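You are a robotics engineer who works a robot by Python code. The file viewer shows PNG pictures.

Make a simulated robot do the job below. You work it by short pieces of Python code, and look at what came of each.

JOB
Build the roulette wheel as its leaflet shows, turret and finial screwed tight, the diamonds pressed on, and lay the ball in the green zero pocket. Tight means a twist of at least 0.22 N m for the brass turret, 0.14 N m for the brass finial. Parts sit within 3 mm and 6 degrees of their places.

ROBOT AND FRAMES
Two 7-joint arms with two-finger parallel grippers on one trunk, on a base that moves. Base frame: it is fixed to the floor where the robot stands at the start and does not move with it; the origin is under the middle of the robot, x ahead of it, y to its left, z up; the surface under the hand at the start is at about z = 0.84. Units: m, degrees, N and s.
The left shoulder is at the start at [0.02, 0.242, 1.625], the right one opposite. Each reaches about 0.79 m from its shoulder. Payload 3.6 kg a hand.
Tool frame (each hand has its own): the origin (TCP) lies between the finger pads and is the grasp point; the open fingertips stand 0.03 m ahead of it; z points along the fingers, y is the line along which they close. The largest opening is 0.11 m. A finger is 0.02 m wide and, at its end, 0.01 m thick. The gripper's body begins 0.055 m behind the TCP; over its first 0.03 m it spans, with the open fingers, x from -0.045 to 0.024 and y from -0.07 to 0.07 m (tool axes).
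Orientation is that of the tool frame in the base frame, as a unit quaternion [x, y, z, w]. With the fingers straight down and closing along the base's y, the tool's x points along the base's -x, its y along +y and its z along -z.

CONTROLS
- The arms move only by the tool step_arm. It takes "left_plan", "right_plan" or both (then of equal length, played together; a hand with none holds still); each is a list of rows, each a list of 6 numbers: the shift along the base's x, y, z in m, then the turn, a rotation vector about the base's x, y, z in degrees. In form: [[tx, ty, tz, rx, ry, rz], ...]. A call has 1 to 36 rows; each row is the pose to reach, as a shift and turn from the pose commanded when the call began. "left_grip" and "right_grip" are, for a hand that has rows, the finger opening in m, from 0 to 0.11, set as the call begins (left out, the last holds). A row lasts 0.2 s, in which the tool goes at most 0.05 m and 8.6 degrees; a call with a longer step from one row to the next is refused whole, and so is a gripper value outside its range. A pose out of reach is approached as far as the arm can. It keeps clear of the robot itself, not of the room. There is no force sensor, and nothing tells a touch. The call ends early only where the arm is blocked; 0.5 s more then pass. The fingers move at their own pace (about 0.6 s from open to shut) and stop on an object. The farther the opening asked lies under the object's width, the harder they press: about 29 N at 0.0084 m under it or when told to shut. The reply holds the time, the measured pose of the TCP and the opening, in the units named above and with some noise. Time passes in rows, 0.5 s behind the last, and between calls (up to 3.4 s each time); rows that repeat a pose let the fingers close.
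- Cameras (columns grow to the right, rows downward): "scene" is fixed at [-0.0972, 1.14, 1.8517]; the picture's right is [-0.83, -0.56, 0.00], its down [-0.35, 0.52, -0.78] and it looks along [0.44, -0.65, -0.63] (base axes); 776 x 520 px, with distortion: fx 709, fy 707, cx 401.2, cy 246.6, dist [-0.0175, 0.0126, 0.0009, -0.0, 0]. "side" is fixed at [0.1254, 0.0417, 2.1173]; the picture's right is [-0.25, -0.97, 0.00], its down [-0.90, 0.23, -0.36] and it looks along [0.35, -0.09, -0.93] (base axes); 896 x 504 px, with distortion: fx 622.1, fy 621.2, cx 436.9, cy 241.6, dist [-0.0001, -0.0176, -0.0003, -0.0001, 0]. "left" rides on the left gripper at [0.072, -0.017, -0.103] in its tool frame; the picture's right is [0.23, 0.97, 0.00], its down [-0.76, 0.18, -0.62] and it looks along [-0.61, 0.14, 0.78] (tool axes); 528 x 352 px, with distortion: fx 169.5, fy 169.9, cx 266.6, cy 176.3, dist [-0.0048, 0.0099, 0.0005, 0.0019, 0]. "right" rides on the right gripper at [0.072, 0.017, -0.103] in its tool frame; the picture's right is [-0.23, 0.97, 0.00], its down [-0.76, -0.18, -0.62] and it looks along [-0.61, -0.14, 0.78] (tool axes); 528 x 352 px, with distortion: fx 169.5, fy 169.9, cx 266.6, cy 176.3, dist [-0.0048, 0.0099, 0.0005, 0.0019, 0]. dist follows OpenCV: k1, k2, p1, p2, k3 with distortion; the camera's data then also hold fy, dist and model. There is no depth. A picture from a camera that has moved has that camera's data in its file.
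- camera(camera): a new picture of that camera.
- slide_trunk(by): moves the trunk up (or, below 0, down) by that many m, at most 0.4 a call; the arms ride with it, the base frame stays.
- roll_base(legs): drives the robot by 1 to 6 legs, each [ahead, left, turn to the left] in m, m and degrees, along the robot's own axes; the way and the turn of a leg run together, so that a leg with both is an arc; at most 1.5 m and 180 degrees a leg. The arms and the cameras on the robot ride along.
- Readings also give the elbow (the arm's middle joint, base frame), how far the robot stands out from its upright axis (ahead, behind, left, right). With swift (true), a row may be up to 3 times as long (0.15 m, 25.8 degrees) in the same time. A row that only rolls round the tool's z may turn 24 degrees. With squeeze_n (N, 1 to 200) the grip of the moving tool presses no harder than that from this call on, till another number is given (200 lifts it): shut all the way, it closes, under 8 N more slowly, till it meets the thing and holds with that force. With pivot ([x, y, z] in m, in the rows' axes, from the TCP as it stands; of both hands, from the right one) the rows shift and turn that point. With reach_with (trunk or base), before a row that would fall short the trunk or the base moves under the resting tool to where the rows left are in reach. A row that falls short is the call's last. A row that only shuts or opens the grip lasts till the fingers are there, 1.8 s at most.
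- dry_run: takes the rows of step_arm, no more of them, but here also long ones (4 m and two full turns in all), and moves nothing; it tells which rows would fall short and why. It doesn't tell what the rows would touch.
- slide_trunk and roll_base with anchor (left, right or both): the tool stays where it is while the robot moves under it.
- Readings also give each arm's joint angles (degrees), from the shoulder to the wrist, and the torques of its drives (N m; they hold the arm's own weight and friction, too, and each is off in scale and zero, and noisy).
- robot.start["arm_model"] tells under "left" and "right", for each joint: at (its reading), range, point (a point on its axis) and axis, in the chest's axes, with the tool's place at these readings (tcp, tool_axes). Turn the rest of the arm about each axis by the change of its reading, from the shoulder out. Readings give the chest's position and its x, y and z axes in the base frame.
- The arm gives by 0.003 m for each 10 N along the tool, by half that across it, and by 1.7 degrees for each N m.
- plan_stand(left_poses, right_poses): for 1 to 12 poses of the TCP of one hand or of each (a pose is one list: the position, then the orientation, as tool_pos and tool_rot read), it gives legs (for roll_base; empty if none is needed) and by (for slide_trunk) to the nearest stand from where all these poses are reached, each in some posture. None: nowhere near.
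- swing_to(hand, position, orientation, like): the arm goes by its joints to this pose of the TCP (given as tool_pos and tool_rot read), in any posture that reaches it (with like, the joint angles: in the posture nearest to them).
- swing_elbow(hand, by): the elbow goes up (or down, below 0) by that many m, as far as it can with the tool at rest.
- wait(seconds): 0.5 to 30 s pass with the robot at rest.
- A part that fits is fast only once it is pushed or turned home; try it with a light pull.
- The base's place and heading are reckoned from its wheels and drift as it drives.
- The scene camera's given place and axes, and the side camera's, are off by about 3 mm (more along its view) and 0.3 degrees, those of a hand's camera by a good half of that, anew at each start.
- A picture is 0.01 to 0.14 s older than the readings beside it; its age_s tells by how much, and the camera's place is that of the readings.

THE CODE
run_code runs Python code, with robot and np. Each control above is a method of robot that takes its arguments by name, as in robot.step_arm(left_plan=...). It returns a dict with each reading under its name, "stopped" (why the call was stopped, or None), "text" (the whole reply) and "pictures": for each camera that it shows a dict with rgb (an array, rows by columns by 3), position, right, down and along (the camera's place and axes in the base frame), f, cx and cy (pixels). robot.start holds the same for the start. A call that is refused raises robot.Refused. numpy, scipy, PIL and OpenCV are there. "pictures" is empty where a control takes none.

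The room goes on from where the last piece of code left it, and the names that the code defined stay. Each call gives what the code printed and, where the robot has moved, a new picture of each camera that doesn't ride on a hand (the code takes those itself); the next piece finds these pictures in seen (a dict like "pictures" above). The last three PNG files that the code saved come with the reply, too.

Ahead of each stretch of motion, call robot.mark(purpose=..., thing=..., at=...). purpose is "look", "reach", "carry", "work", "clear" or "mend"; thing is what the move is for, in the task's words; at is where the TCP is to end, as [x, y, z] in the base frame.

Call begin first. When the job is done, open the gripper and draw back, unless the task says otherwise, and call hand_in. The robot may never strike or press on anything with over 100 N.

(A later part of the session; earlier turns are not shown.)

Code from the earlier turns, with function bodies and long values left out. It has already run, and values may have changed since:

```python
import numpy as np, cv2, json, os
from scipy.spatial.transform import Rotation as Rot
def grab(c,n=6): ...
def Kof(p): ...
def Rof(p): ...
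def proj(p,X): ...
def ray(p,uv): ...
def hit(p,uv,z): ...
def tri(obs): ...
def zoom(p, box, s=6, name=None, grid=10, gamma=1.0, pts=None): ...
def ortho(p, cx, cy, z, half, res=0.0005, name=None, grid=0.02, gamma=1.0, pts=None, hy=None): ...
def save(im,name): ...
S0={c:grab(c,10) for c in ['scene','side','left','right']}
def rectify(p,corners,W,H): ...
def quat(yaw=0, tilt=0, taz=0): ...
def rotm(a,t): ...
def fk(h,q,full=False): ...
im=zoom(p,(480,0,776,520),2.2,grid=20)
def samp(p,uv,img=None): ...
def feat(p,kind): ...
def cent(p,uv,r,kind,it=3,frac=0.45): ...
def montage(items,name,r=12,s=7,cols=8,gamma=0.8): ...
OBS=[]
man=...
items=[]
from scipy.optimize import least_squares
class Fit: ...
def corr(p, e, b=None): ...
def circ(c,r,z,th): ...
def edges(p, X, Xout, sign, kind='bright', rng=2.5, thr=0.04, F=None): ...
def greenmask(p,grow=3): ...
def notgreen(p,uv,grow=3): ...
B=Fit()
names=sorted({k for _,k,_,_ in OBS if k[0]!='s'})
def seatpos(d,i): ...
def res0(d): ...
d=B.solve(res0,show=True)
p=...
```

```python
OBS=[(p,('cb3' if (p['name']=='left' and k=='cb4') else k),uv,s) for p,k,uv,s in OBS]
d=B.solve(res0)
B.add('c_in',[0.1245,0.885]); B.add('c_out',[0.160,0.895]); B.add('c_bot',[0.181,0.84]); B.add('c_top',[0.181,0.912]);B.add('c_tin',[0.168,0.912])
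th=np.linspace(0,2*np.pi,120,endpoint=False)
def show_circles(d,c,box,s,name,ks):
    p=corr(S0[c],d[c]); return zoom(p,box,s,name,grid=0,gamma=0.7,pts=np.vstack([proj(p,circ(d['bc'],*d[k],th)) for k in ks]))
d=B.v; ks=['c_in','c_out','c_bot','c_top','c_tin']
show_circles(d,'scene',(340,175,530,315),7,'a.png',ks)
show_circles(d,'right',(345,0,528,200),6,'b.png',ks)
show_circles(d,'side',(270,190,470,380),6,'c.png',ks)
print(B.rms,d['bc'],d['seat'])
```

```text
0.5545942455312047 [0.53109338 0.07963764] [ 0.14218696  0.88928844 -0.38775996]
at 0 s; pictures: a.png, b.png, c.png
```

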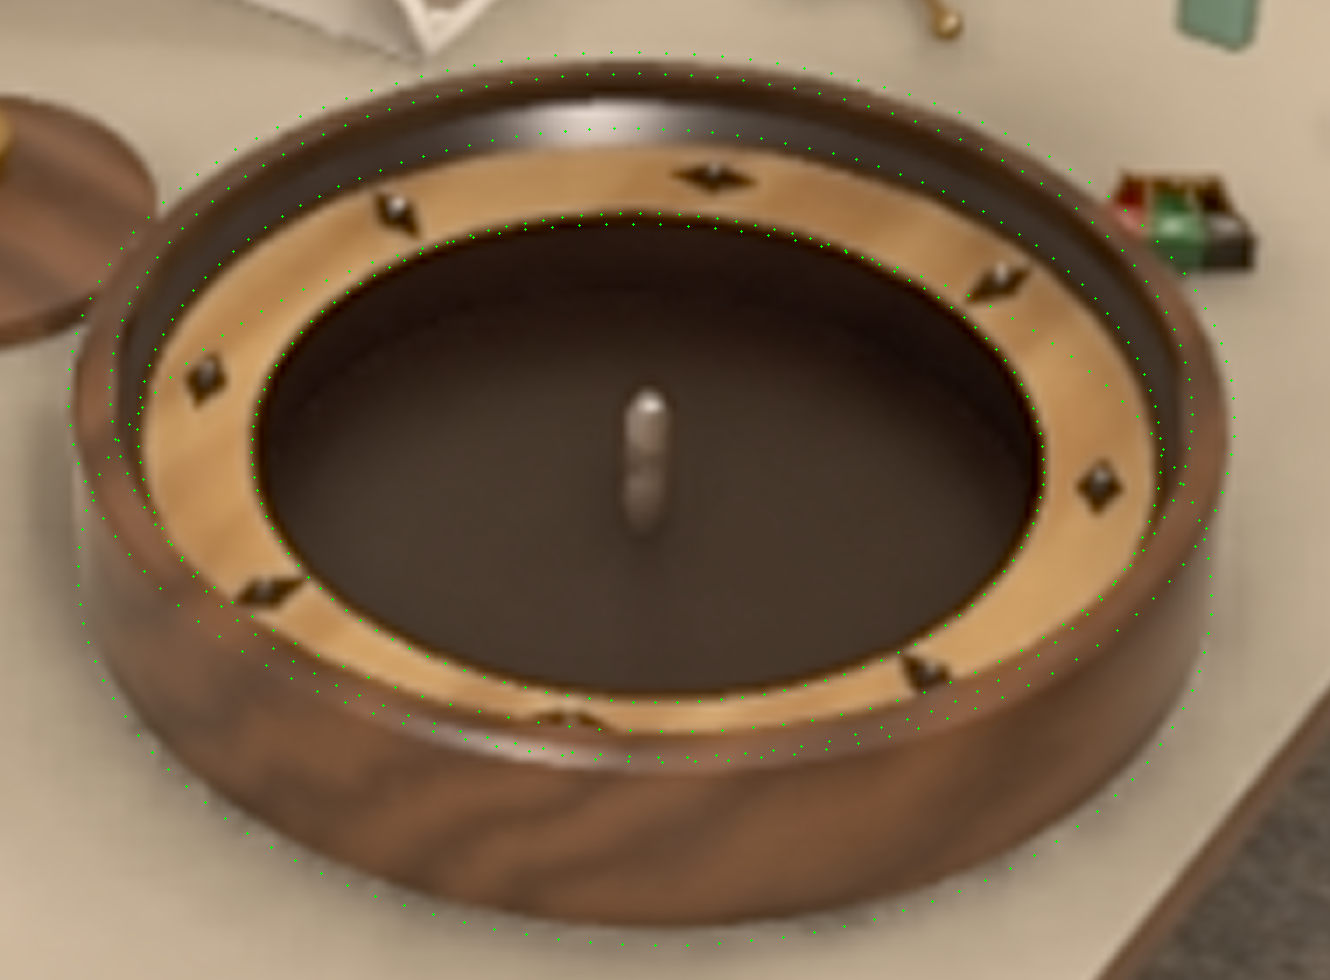

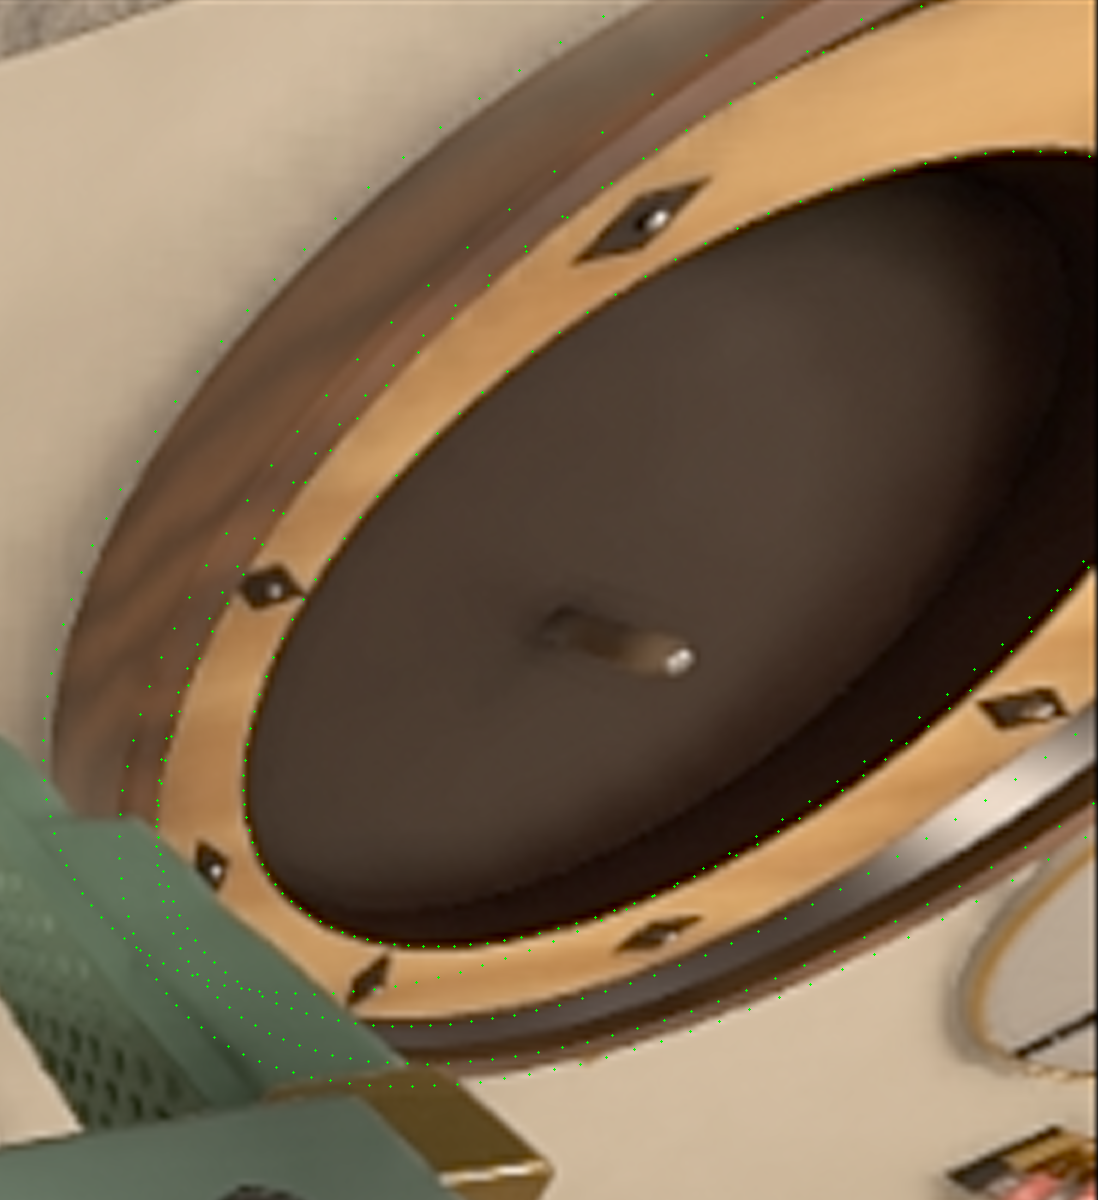

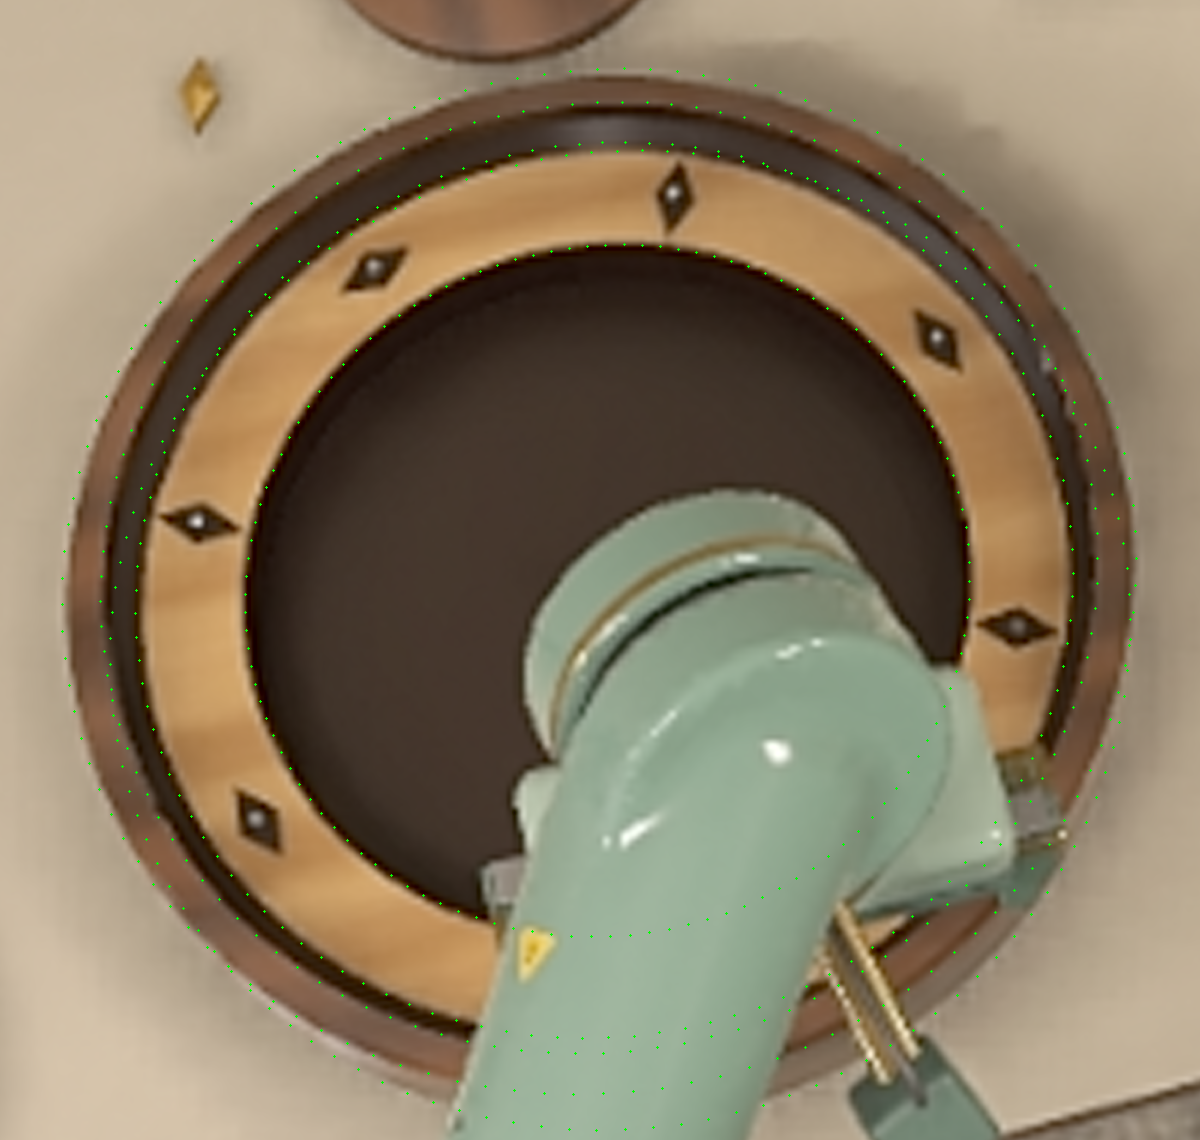

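```python
B.v['c_in']=np.array([0.124,0.888]);B.v['c_out']=np.array([0.158,0.890]);B.v['c_bot']=np.array([0.178,0.841]);B.v['c_top']=np.array([0.178,0.912])
B.v.pop('c_tin')
def circ_obs(p0,pc,c,r,z,sign,side=None,kind='bright',rng=2.5,n=120,thr=0.04,lim=0.3,F=None):
    th=np.linspace(0,2*np.pi,n,endpoint=False)
    X=circ(c,r,z,th); uv,N,ok=edges(pc,X,circ(c,r+.001,z,th),sign,kind,rng,thr,F)
    v=pc['position'][:2]-X[:,:2]; v/=np.linalg.norm(v,axis=1)[:,None]; f=np.cos(th)*v[:,0]+np.sin(th)*v[:,1]
    if side=='near': ok&=f>lim
    if side=='far': ok&=f<-lim
    ok&=notgreen(p0,uv)
    return th[ok],uv[ok],N[ok]
for it in range(3):
    d=B.v; EO=[]
    for c in S0:
        pc=corr(S0[c],d[c])
        for k,sg,side in [('c_in',1,None),('c_out',-1,'far'),('c_bot',1,'near'),('c_top',1,'far')]:
            if k=='c_bot' and c=='side': continue
            EO.append((c,k)+circ_obs(S0[c],pc,d['bc'],*d[k],sg,side,rng=2.5 if it==0 else 1.5))
    def res1(d):
        cams={c:corr(S0[c],d[c]) for c in S0}
        return res0(d)+[((proj(cams[c],circ(d['bc'],*d[k],t))-uv)*N).sum(1)/0.5 for c,k,t,uv,N in EO if len(t)]
    d=B.solve(res1,show=(it==2))
C0={c:corr(S0[c],d[c]) for c in S0}
print('tip',tri([(C0['scene'],(432.7,232.3)),(C0['left'],(262.4,169.8)),(C0['right'],(458,110))]))
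print('base',tri([(C0['scene'],(431.7,249)),(C0['left'],(261.7,160)),(C0['right'],(438.5,104))]))
zoom(S0['scene'],(180,265,320,400),10,'a.png',grid=10,gamma=0.8)
zoom(S0['scene'],(280,315,435,460),9,'b.png',grid=10,gamma=0.7)
zoom(S0['scene'],(290,165,375,235),14,'c.png',grid=10,gamma=0.7)
```

```text
scene [-0.001  -0.0016  0.001  -0.0017  0.0051  0.0024] +- [0.0023 0.0021 0.0038 0.0012 0.0014 0.0015]
side [ 0.0002 -0.0006  0.0039  0.0001 -0.0027  0.0003] +- [0.0023 0.0024 0.0026 0.0019 0.0018 0.0017]
left [ 0.0017  0.0002 -0.0043 -0.0009 -0.0004  0.0006] +- [0.0011 0.0012 0.0016 0.002  0.0016 0.0015]
right [-0.001  -0.0002  0.0043 -0.0019  0.0022 -0.0023] +- [0.0012 0.0012 0.0017 0.0017 0.0015 0.0014]
ball [ 0.7037 -0.4202  0.8562] +- [0.0024 0.002  0.0027]
cb1 [ 0.6688 -0.2368  0.8445] +- [0.0022 0.0015 0.0026]
cb2 [ 0.6699 -0.3074  0.8462] +- [0.0022 0.0017 0.0027]
cb3 [ 0.5998 -0.3094  0.845 ] +- [0.002  0.0016 0.0026]
cb4 [ 0.5971 -0.2382  0.8455] +- [0.002  0.0015 0.0026]
d1 [ 0.9249 -0.0535  0.8415] +- [0.0029 0.0018 0.0028]
d2 [0.7695 0.1877 0.8416] +- [0.0023 0.0017 0.0025]
d3 [0.5555 0.5137 0.8418] +- [0.0018 0.0021 0.0023]
d4 [0.4845 0.4364 0.8425] +- [0.0017 0.0019 0.0022]
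d5 [ 0.4472 -0.2728  0.8411] +- [0.0017 0.0015 0.0025]
d6 [ 0.4957 -0.3646  0.8405] +- [0.0019 0.0019 0.0027]
d7 [ 0.5111 -0.4826  0.8436] +- [0.0022 0.0028 0.0032]
bc [0.5312 0.0793] +- [0.0016 0.0012]
seat [ 0.1422  0.8896 -0.3879] +- [0.0004 0.002  0.0019]
c_in [0.1252 0.8862] +- [0.0004 0.002 ]
c_out [0.1584 0.8904] +- [0.0005 0.0021]
c_bot [0.1802 0.8462] +- [0.0006 0.0021]
c_top [0.1791 0.9105] +- [0.0006 0.002 ]
rms 0.3825748570297133 940
tip (array([0.53059252, 0.07905354, 0.90175544]), [array([0.15, 0.09]), array([0.05, 0.  ]), array([-0.05,  0.21])])
base (array([0.53193296, 0.07769665, 0.853711  ]), [array([ 0.33, -0.17]), array([0.48, 0.03]), array([-0.65,  0.36])])
at 0 s; pictures: a.png, b.png, c.png
```

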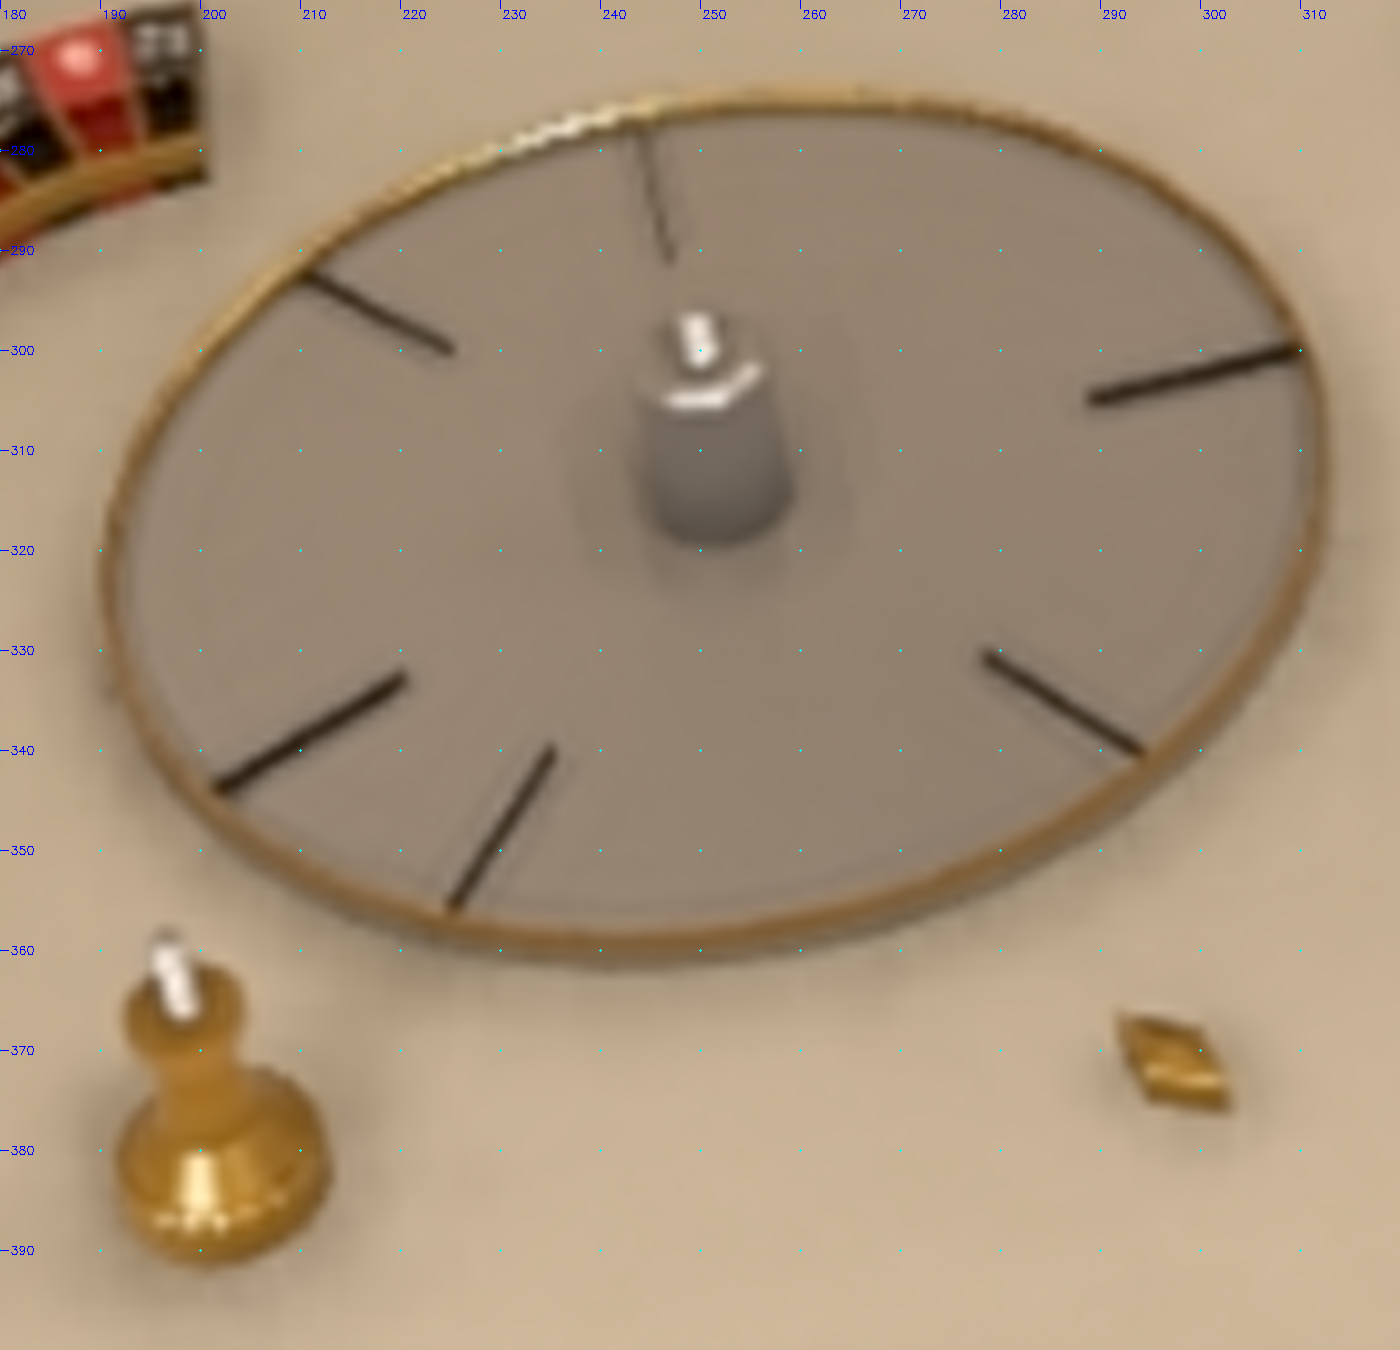

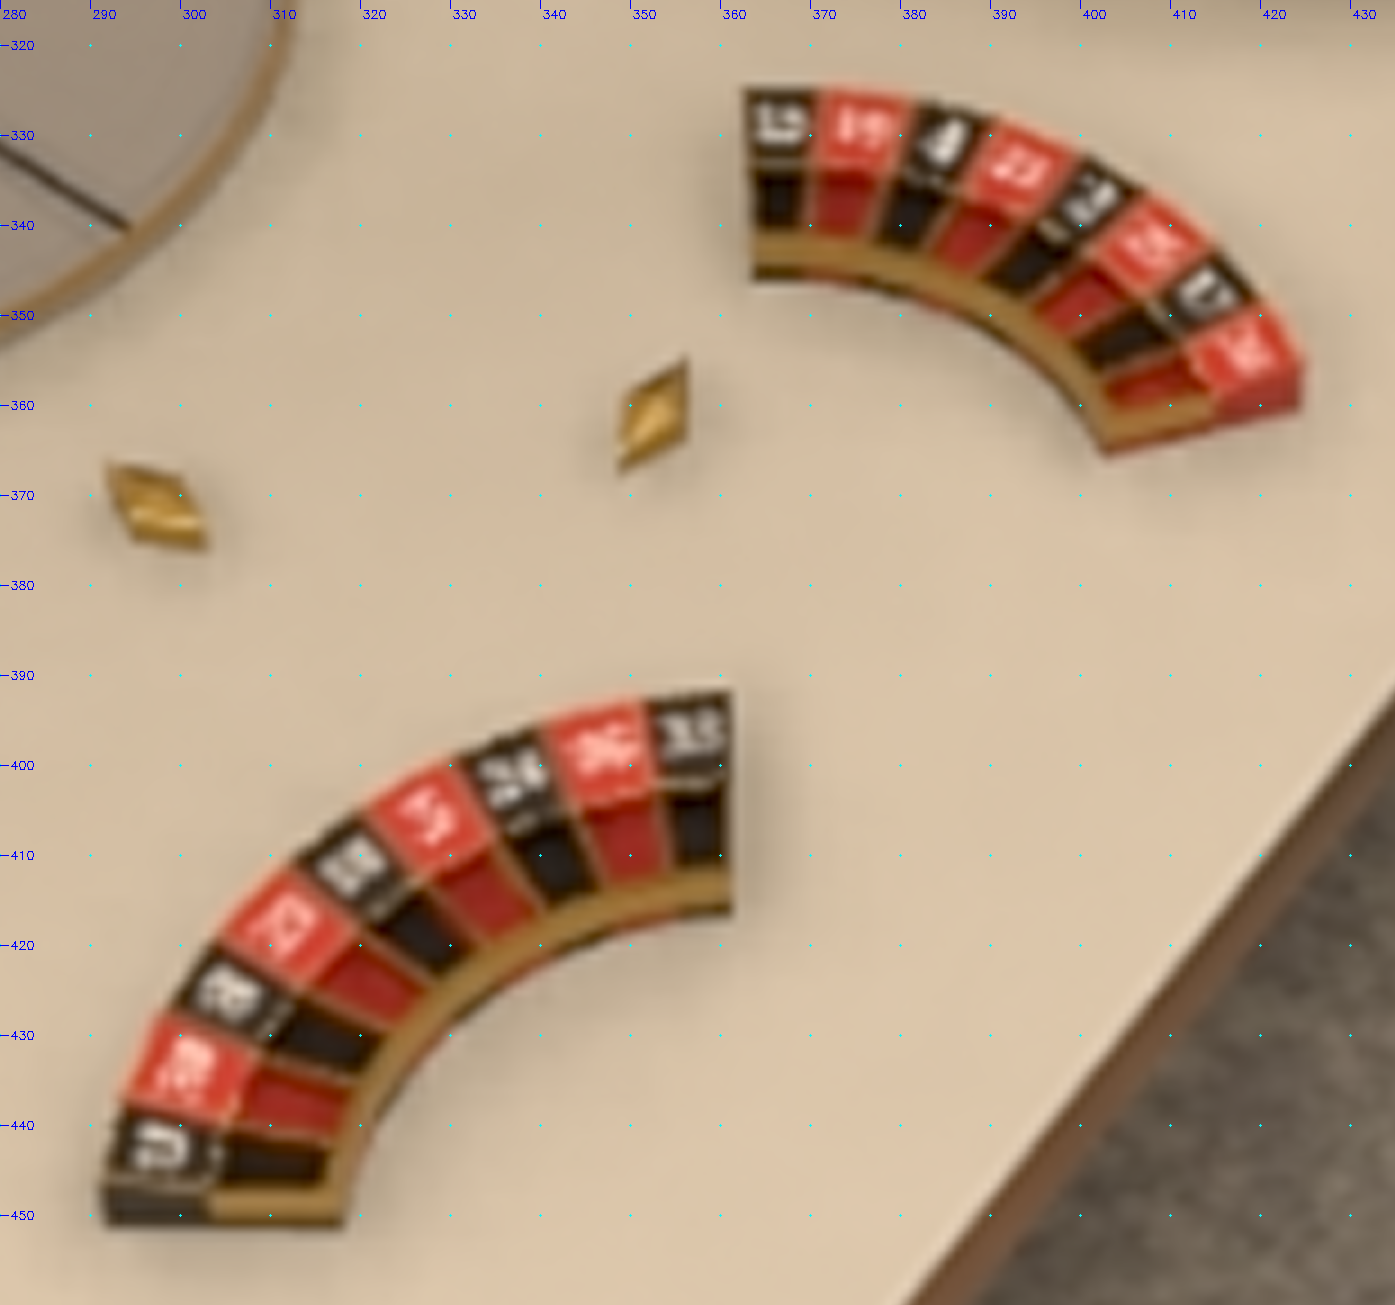

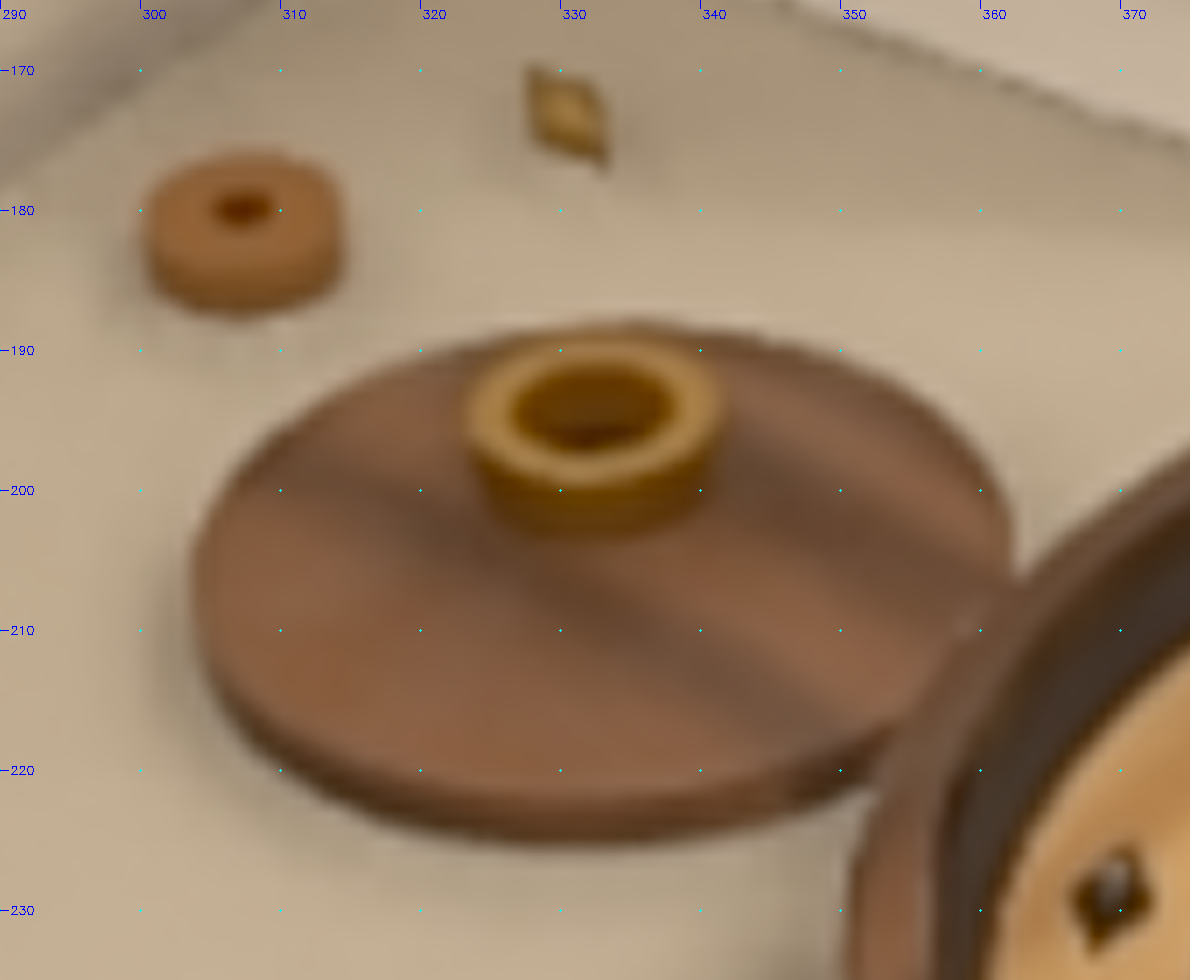

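```python
zoom(S0['side'],(80,190,250,310),8,'a.png',grid=10,gamma=0.8)
zoom(S0['side'],(315,110,400,205),12,'b.png',grid=10,gamma=0.7)
a=zoom(S0['left'],(380,200,420,240),14,grid=10,gamma=0.8)
b=zoom(S0['left'],(10,130,50,170),14,grid=10,gamma=0.8)
c=zoom(S0['left'],(75,155,115,195),14,grid=10,gamma=0.8)
save(np.hstack([a,b,c]),'c.png')
```

```text
at 0 s; pictures: a.png, b.png, c.png
```

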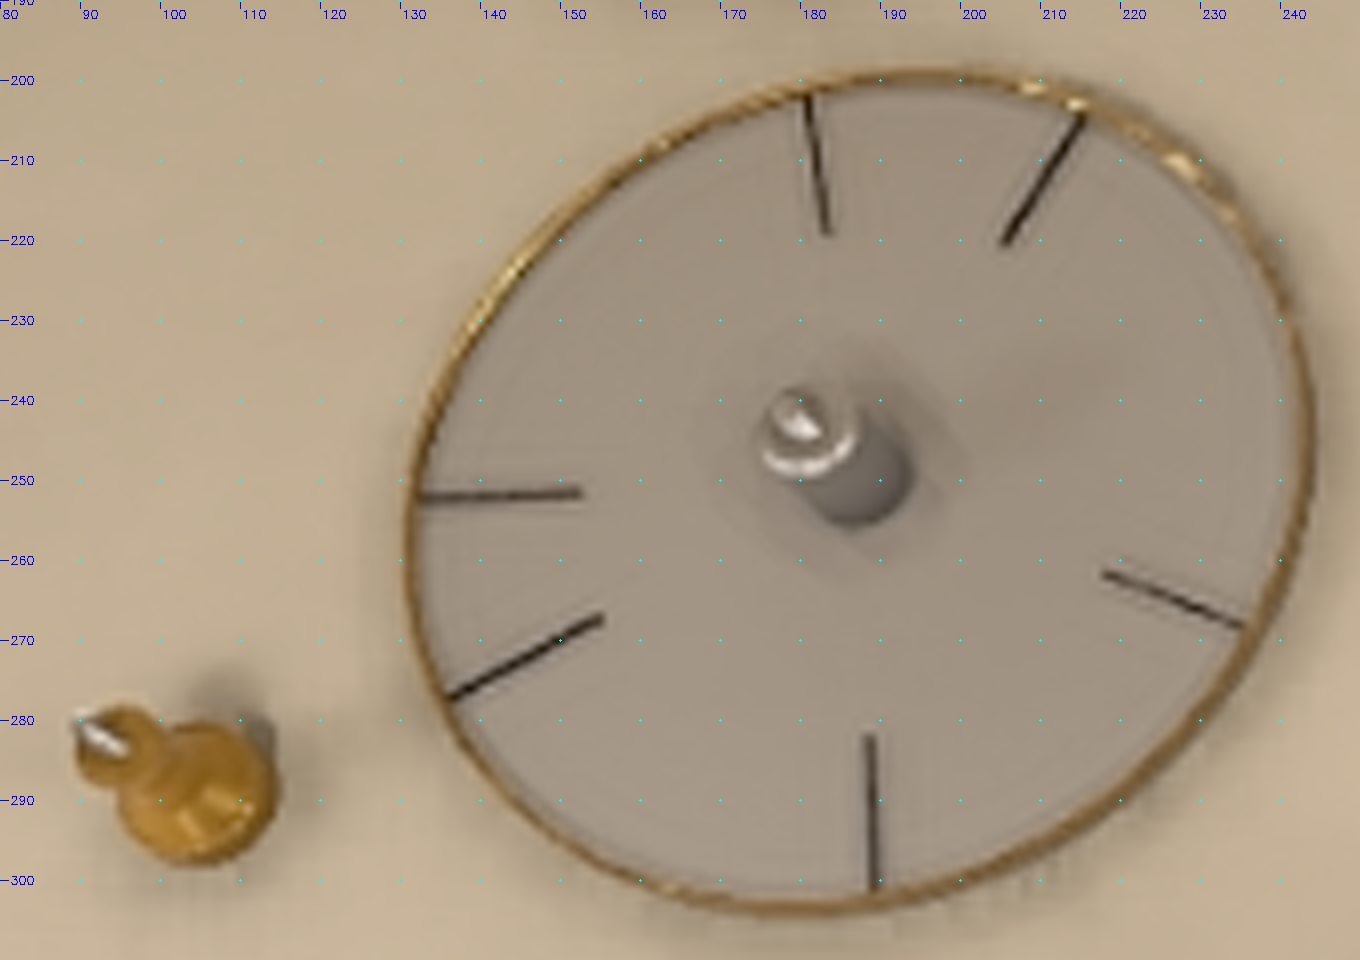

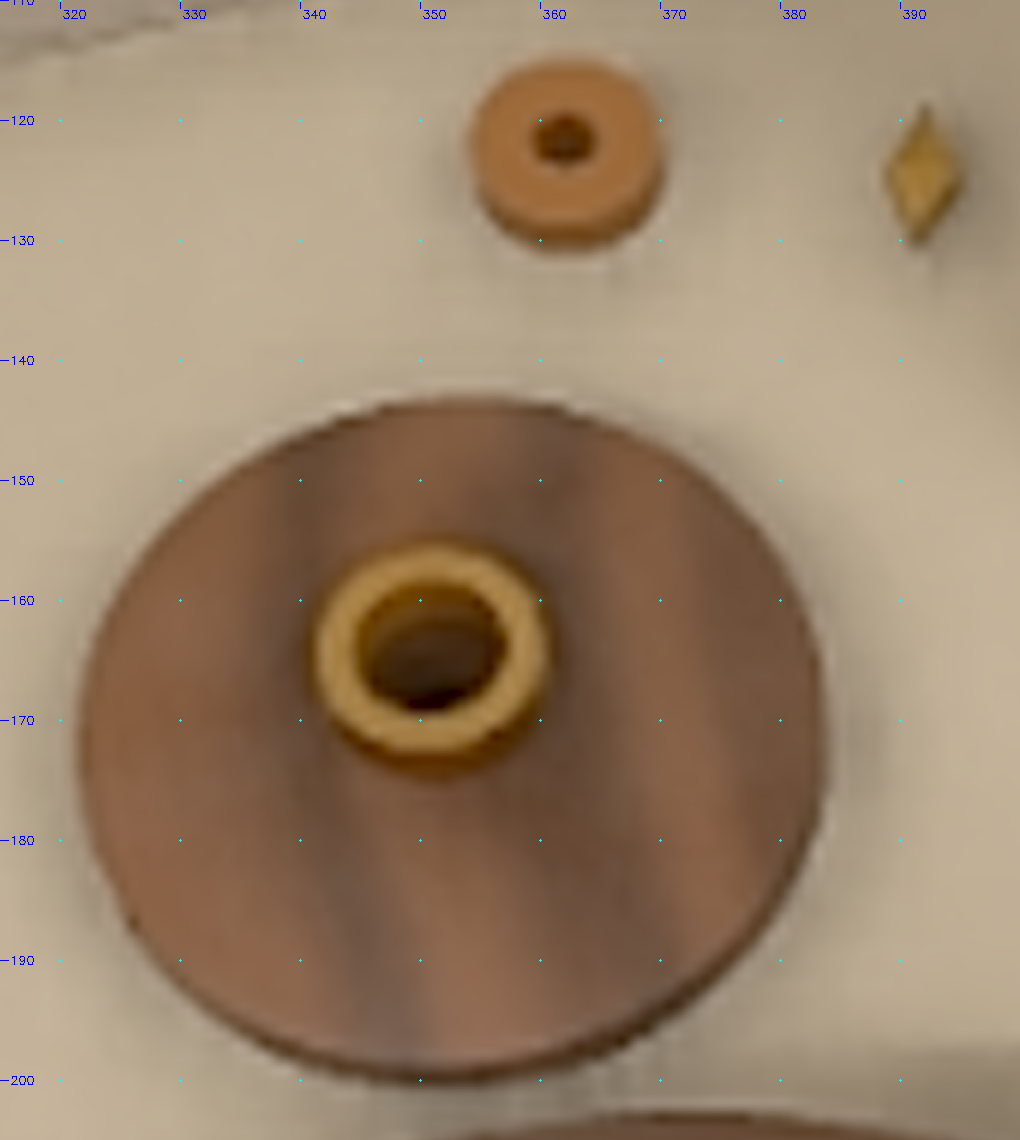

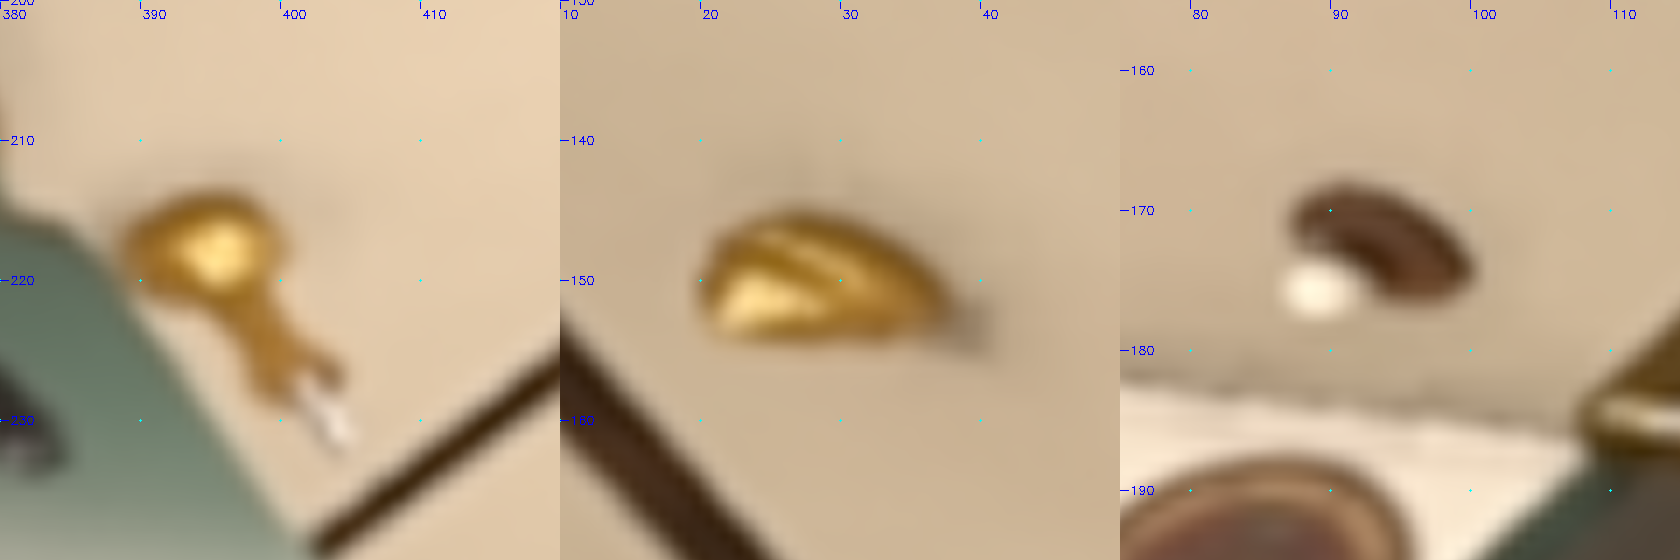

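```python
def T2(a,b,l=None,r=None):
    ob=[(C0['side'],a),(C0['scene'],b)]+([(C0['left'],l)] if l else [])
    X,e=tri(ob); return X.round(4),np.abs(e).max().round(2)
print('washer top',T2((362,121.6),(307.3,179.8)))
print('collar top',T2((351,163.9),(332.4,194.3)))
print('hub top',T2((181.2,244.2),(250.1,301.3)))
print('stud top',T2((179,241.2),(249.6,296.3)))
print('hub base',T2((186.8,249.5),(251.3,313.8)))
print('turret studtop',T2((90,279.7),(196.5,358.8),(404.3,232)))
print('turret head',T2((94.5,283.2),(198.2,365.8),(401.3,226.7)))
print('turret base',T2((105.2,289.5),(202.3,382),(394.2,217.2)))
ribs=[((183.4,219.3),(246.9,291.3)),((205.6,220.6),(288.8,305.2)),((218,261.8),(278.3,330.5)),((188.7,281.9),(235.2,339.6)),((155.2,267.3),(220.5,332.7)),((152.6,251.5),(225.2,300.1))]
# try the labelings
for sh in range(6):
    e=[tri([(C0['side'],ribs[i][0]),(C0['scene'],ribs[(i+sh)%6][1])]) for i in range(6)]
    print(sh,np.round([x[0][2] for x in e],3),np.round([np.abs(x[1]).max() for x in e],1))
print('finial',tri([(C0['left'],(28,150)),(C0['right'],(207.7,185.5))]))
print('D corners scene z', [hit(C0['scene'],uv,0.839).round(4) for uv in [(291.5,451.3),(318.3,451.5),(361.2,416.7)]])
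```

```text
washer top (array([0.9457, 0.0143, 0.8509]), np.float64(0.04))
collar top (array([0.8251, 0.0618, 0.8797]), np.float64(0.02))
hub top (array([0.7266, 0.4507, 0.8815]), np.float64(0.15))
stud top (array([0.7274, 0.4498, 0.8946]), np.float64(0.2))
hub base (array([0.7282, 0.4519, 0.8467]), np.float64(0.25))
turret studtop (array([0.6821, 0.6316, 0.9069]), np.float64(0.37))
turret head (array([0.6809, 0.6322, 0.8876]), np.float64(0.49))
turret base (array([0.681 , 0.6323, 0.8439]), np.float64(0.32))
0 [0.884 0.851 0.775 0.795 0.852 0.92 ] [ 5.6 18.4  1.4 14.8  7.4  6. ]
1 [0.895 0.781 0.715 0.804 0.926 0.952] [23.9 20.1 13.2 22.4 13.3  0.1]
2 [0.83  0.708 0.725 0.886 0.957 0.957] [25.7  7.  20.8 28.2  7.  17.8]
3 [0.76  0.711 0.817 0.915 0.957 0.899] [12.4  0.2 26.6 21.3 11.4 19.6]
4 [0.762 0.803 0.851 0.909 0.9   0.843] [ 5.8  5.7 19.7  1.6 13.2  6.7]
5 [0.846 0.843 0.846 0.846 0.847 0.846] [0.1 0.2 0.2 0.1 0.3 0.1]
finial (array([ 0.64874802, -0.54741737,  0.84766783]), [array([-0., -0.]), array([0., 0.])])
D corners scene z [array([0.4509, 0.6524, 0.839 ]), array([0.4134, 0.6276, 0.839 ]), array([0.3963, 0.5295, 0.839 ])]
at 0 s; pictures: none, as the robot has not moved
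```

```python
rs=[robot.camera(camera='left') for i in range(20)]
print(rs[0]['text'])
for k in ['left_tool_pos','left_tool_rot','left_gripper_width','left_joint angles','left_joint torques','right_tool_pos','right_joint torques','robot x, y, heading','chest position']:
    if k in rs[0]:
        a=np.array([r[k] for r in rs],float); print(k,a.mean(0).round(4),a.std(0).round(4))
a=np.array([r['pictures']['left']['position'] for r in rs]); print(a.mean(0),a.std(0))
a=np.array([r['pictures']['left']['along'] for r in rs]); print(a.mean(0),a.std(0))
print(np.abs(rs[0]['pictures']['left']['rgb'].astype(float)-rs[1]['pictures']['left']['rgb']).mean())
zoom(S0['scene'],(660,100,776,220),9,'a.png',grid=10)
zoom(S0['side'],(360,380,896,504),2.8,'b.png',grid=20)
```

```text
taken
[0.2736 0.0281 1.2562] [0.0000000e+00 6.9388939e-18 0.0000000e+00]
[ 0.6072  0.1431 -0.7815] [1.11022302e-16 0.00000000e+00 2.22044605e-16]
10.133223212235997
at 0 s; pictures: a.png, b.png
```

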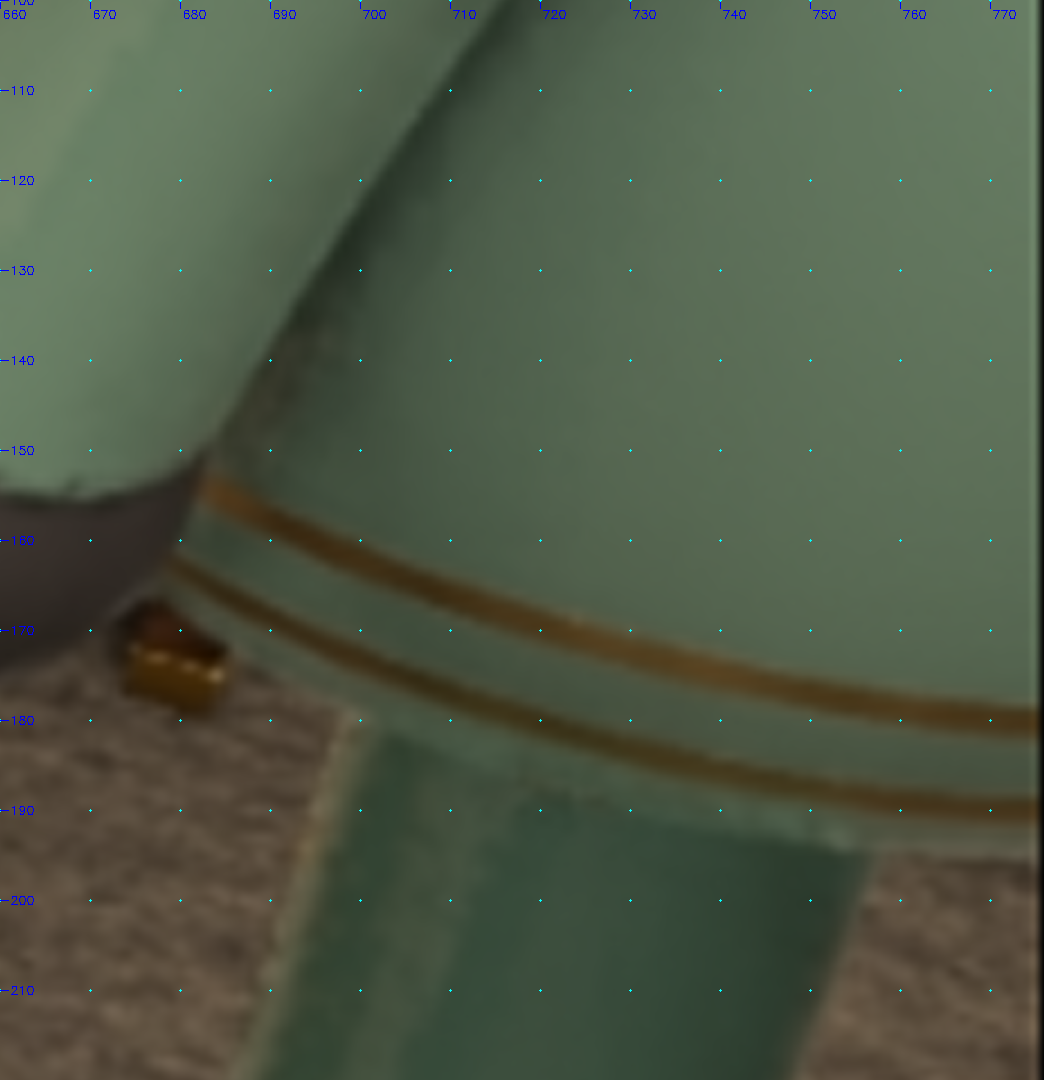

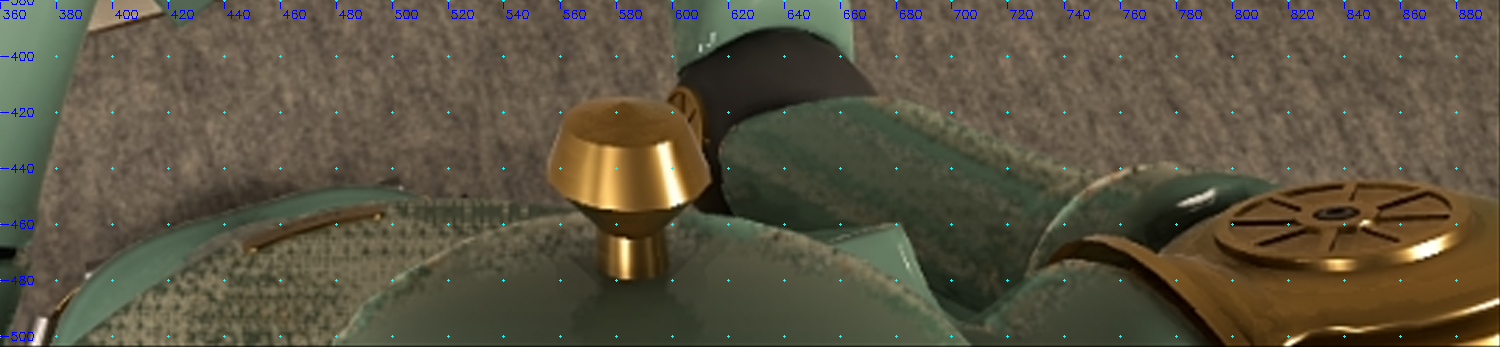

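```python
uv=np.array([(679,163),(690,169),(700,173.7),(720,180.5),(740,185.8),(760,189),(775,190)])
for z in [1.24,1.25,1.26,1.27,1.28,1.29,1.30]:
    X=hit(C0['scene'],uv,z); print(z,X[:,0].round(3),X[:,1].round(3),np.hypot(X[:,0],X[:,1]).round(3))
def shoulder(h,st):
    x,y,hd,dz=st; s=1 if h=='left' else -1
    return np.array([x,y,1.6246+dz])+rotm([0,0,1],np.radians(hd))@np.array([0.0195,0.2417*s,0])
IT={'washer':(0.9457,0.0143,0.872),'d1':(0.925,-0.0535,0.871),'cone':(0.825,0.062,0.895),'E':(0.926,0.46,0.872),'rotor':(0.7275,0.451,0.885),'turret':(0.681,0.632,0.89),'d2':(0.7695,0.188,0.871),'d3':(0.5555,0.514,0.871),'d4':(0.4845,0.436,0.871),'B':(0.444,0.351,0.872),'D':(0.444,0.567,0.872),'A':(0.467,-0.173,0.872),'C':(0.4,-0.546,0.872),'F':(0.42,-0.41,0.872),'cross':(0.634,-0.273,0.872),'finial':(0.649,-0.548,0.872),'ball':(0.704,-0.42,0.88),'d8':(0.545,-0.56,0.871),'spindle':(0.531,0.079,0.94)}
def table(st):
    print(st,'bowl gap',round(np.hypot(0.531-st[0],0.079-st[1])-0.18,3))
    for h in ['left','right']:
        s=shoulder(h,st); print(' ',h,{k:round(float(np.linalg.norm(np.array(v)+[0,0,0.19]-s)),3) for k,v in IT.items() if np.linalg.norm(np.array(v)+[0,0,0.19]-s)<0.66})
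for st in [(0.225,0.04,0,-0.32),(0.24,0.04,0,-0.32),(0.225,0.0,60,-0.32),(0.24,0.0,60,-0.32),(0.225,0.2,-50,-0.32)]: table(st)
print(max(np.linalg.norm(fk('left',[0,0,0,a,0,0,0],True)[2][5]-[0.0195,0.2418,0]) for a in range(0,30)),np.linalg.norm(fk('left',[0,0,0,144,0,0,0],True)[2][5]-[0.0195,0.2418,0]))
for a in [20,30,40,50]: print(a,np.linalg.norm(fk('left',[0,0,0,a,0,0,0],True)[2][5]-[0.0195,0.2418,0]))
```

```text
1.24 [ 0.074  0.054  0.037  0.006 -0.024 -0.052 -0.072] [0.077 0.085 0.09  0.092 0.089 0.081 0.071] [0.107 0.101 0.097 0.092 0.093 0.097 0.101]
1.25 [ 0.072  0.052  0.035  0.004 -0.025 -0.053 -0.072] [0.094 0.102 0.107 0.109 0.107 0.099 0.089] [0.118 0.114 0.112 0.109 0.11  0.112 0.114]
1.26 [ 0.069  0.049  0.033  0.002 -0.027 -0.054 -0.073] [0.111 0.119 0.124 0.126 0.124 0.116 0.106] [0.131 0.129 0.128 0.126 0.127 0.128 0.129]
1.27 [ 0.066  0.047  0.031  0.001 -0.028 -0.054 -0.073] [0.129 0.136 0.141 0.143 0.141 0.133 0.123] [0.145 0.144 0.144 0.143 0.144 0.144 0.143]
1.28 [ 0.063  0.045  0.028 -0.001 -0.029 -0.055 -0.073] [0.146 0.154 0.158 0.16  0.158 0.15  0.141] [0.159 0.16  0.161 0.16  0.161 0.16  0.159]
1.29 [ 0.061  0.042  0.026 -0.003 -0.03  -0.056 -0.074] [0.163 0.171 0.175 0.177 0.175 0.168 0.158] [0.174 0.176 0.177 0.177 0.178 0.177 0.175]
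1.3 [ 0.058  0.04   0.024 -0.004 -0.031 -0.056 -0.074] [0.181 0.188 0.192 0.194 0.192 0.185 0.176] [0.19  0.192 0.194 0.194 0.195 0.193 0.191]
(0.225, 0.04, 0, -0.32) bowl gap 0.128
  left {'cone': 0.658, 'rotor': 0.561, 'turret': 0.603, 'd2': 0.586, 'd3': 0.458, 'd4': 0.375, 'B': 0.322, 'D': 0.424, 'A': 0.561, 'spindle': 0.392}
  right {'B': 0.636, 'A': 0.33, 'C': 0.449, 'F': 0.365, 'cross': 0.464, 'finial': 0.585, 'ball': 0.56, 'd8': 0.527, 'spindle': 0.437}
(0.24, 0.04, 0, -0.32) bowl gap 0.114
  left {'cone': 0.645, 'rotor': 0.548, 'turret': 0.592, 'd2': 0.573, 'd3': 0.448, 'd4': 0.366, 'B': 0.313, 'D': 0.417, 'A': 0.556, 'spindle': 0.381}
  right {'B': 0.631, 'A': 0.321, 'C': 0.444, 'F': 0.358, 'cross': 0.452, 'finial': 0.575, 'ball': 0.548, 'd8': 0.519, 'spindle': 0.428}
(0.225, 0.0, 60, -0.32) bowl gap 0.136
  left {'d4': 0.599, 'B': 0.529, 'D': 0.647, 'A': 0.592, 'spindle': 0.538}
  right {'washer': 0.57, 'd1': 0.541, 'cone': 0.47, 'd2': 0.5, 'd4': 0.594, 'B': 0.516, 'A': 0.253, 'C': 0.506, 'F': 0.391, 'cross': 0.351, 'finial': 0.546, 'ball': 0.472, 'd8': 0.527, 'spindle': 0.267}
(0.24, 0.0, 60, -0.32) bowl gap 0.122
  left {'d4': 0.588, 'B': 0.517, 'D': 0.637, 'A': 0.581, 'spindle': 0.524}
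  right {'washer': 0.556, 'd1': 0.528, 'cone': 0.458, 'rotor': 0.658, 'd2': 0.491, 'd4': 0.593, 'B': 0.516, 'A': 0.252, 'C': 0.508, 'F': 0.392, 'cross': 0.344, 'finial': 0.54, 'ball': 0.464, 'd8': 0.524, 'spindle': 0.263}
(0.225, 0.2, -50, -0.32) bowl gap 0.149
  left {'cone': 0.536, 'E': 0.571, 'rotor': 0.397, 'turret': 0.45, 'd2': 0.45, 'd3': 0.327, 'd4': 0.269, 'B': 0.244, 'D': 0.333, 'A': 0.57, 'spindle': 0.333}
  right {'d4': 0.641, 'B': 0.562, 'A': 0.521, 'F': 0.622, 'spindle': 0.512}
0.6025319506212381 0.2419297453622126
20 0.6007368353994784
30 0.5944064233742341
40 0.5835596092972022
50 0.5682793660462971
at 0 s; pictures: none, as the robot has not moved
```

```python
LOG=[]
def note(r):
    global last
    last=r; LOG.append({k:v for k,v in r.items() if k!='pictures'}); return r
robot.mark(purpose='reach',thing='bearing washer',at=[0.946,0.014,0.872])
r=note(robot.slide_trunk(by=-0.15)); print(r['text'])
r=note(robot.slide_trunk(by=-0.18,anchor='both')); print(r['text'])
print(r['pictures'].keys())
```

```text
t: 2.3
left_tool_pos: [0.3453, 0.0459, 1.004]
left_tool_rot: [0.0, 1.0, 0.0, 0.0]
left_gripper_width: 0.1098
left_joint angles: [10.4, -4.7, -31.9, 88.5, 44.3, -123.5, 75.4]
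left_joint torques: [7.68, -4.45, 0.03, 5.59, -0.08, 0.14, 0.08]
left_elbow: [0.1, 0.2024, 1.1769]
right_tool_pos: [0.4024, -0.2926, 1.0124]
right_tool_rot: [0.0, 1.0, 0.0, 0.0]
right_gripper_width: 0.1102
right_joint angles: [14.1, -5.8, 15.8, 88.6, 127.1, 124.6, 120.6]
right_joint torques: [10.71, -1.18, -1.68, 5.46, 0.15, 0.0, 0.0]
right_elbow: [0.1243, -0.2178, 1.1797]
trunk travel left (down, up): [-0.588, 0.175]
robot x, y, heading: [0.0018, -0.0026, 0.3]
stands out: [0.461, 0.27, 0.3, 0.362]
chest position: [0.003, 0.0005, 1.4763]
chest axes: [[1.0, 0.0, -0.0085], [0.0, 1.0, 0.0001], [0.0085, -0.0001, 1.0]]
t: 3.0
left_tool_pos: [0.3456, 0.0461, 1.0039]
left_tool_rot: [0.0, 1.0, 0.0, 0.0]
left_gripper_width: 0.1098
left_joint angles: [10.3, -4.9, -31.7, 89.1, 44.5, -124.5, 75.7]
left_joint torques: [7.38, -5.19, 0.39, 5.31, -0.05, 0.18, 0.11]
left_elbow: [0.1018, 0.1986, 1.1724]
left hand out of reach, approached as far as the arm can: row 1
right_tool_pos: [0.4026, -0.2924, 1.0122]
right_tool_rot: [-0.001, 1.0, 0.0, 0.0]
right_gripper_width: 0.1102
right_joint angles: [14.1, -5.8, 15.7, 89.2, 126.6, 125.5, 120.0]
right_joint torques: [10.8, -0.13, -1.85, 5.41, 0.15, -0.02, 0.01]
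right_elbow: [0.1247, -0.2181, 1.1757]
trunk travel left (down, up): [-0.586, 0.177]
robot x, y, heading: [0.0018, -0.0026, 0.3]
stands out: [0.461, 0.27, 0.3, 0.362]
chest position: [0.0035, 0.0006, 1.473]
chest axes: [[1.0, 0.0, -0.0091], [0.0, 1.0, 0.0001], [0.0091, -0.0001, 1.0]]
dict_keys([])
at 3 s; pictures: scene, side
```

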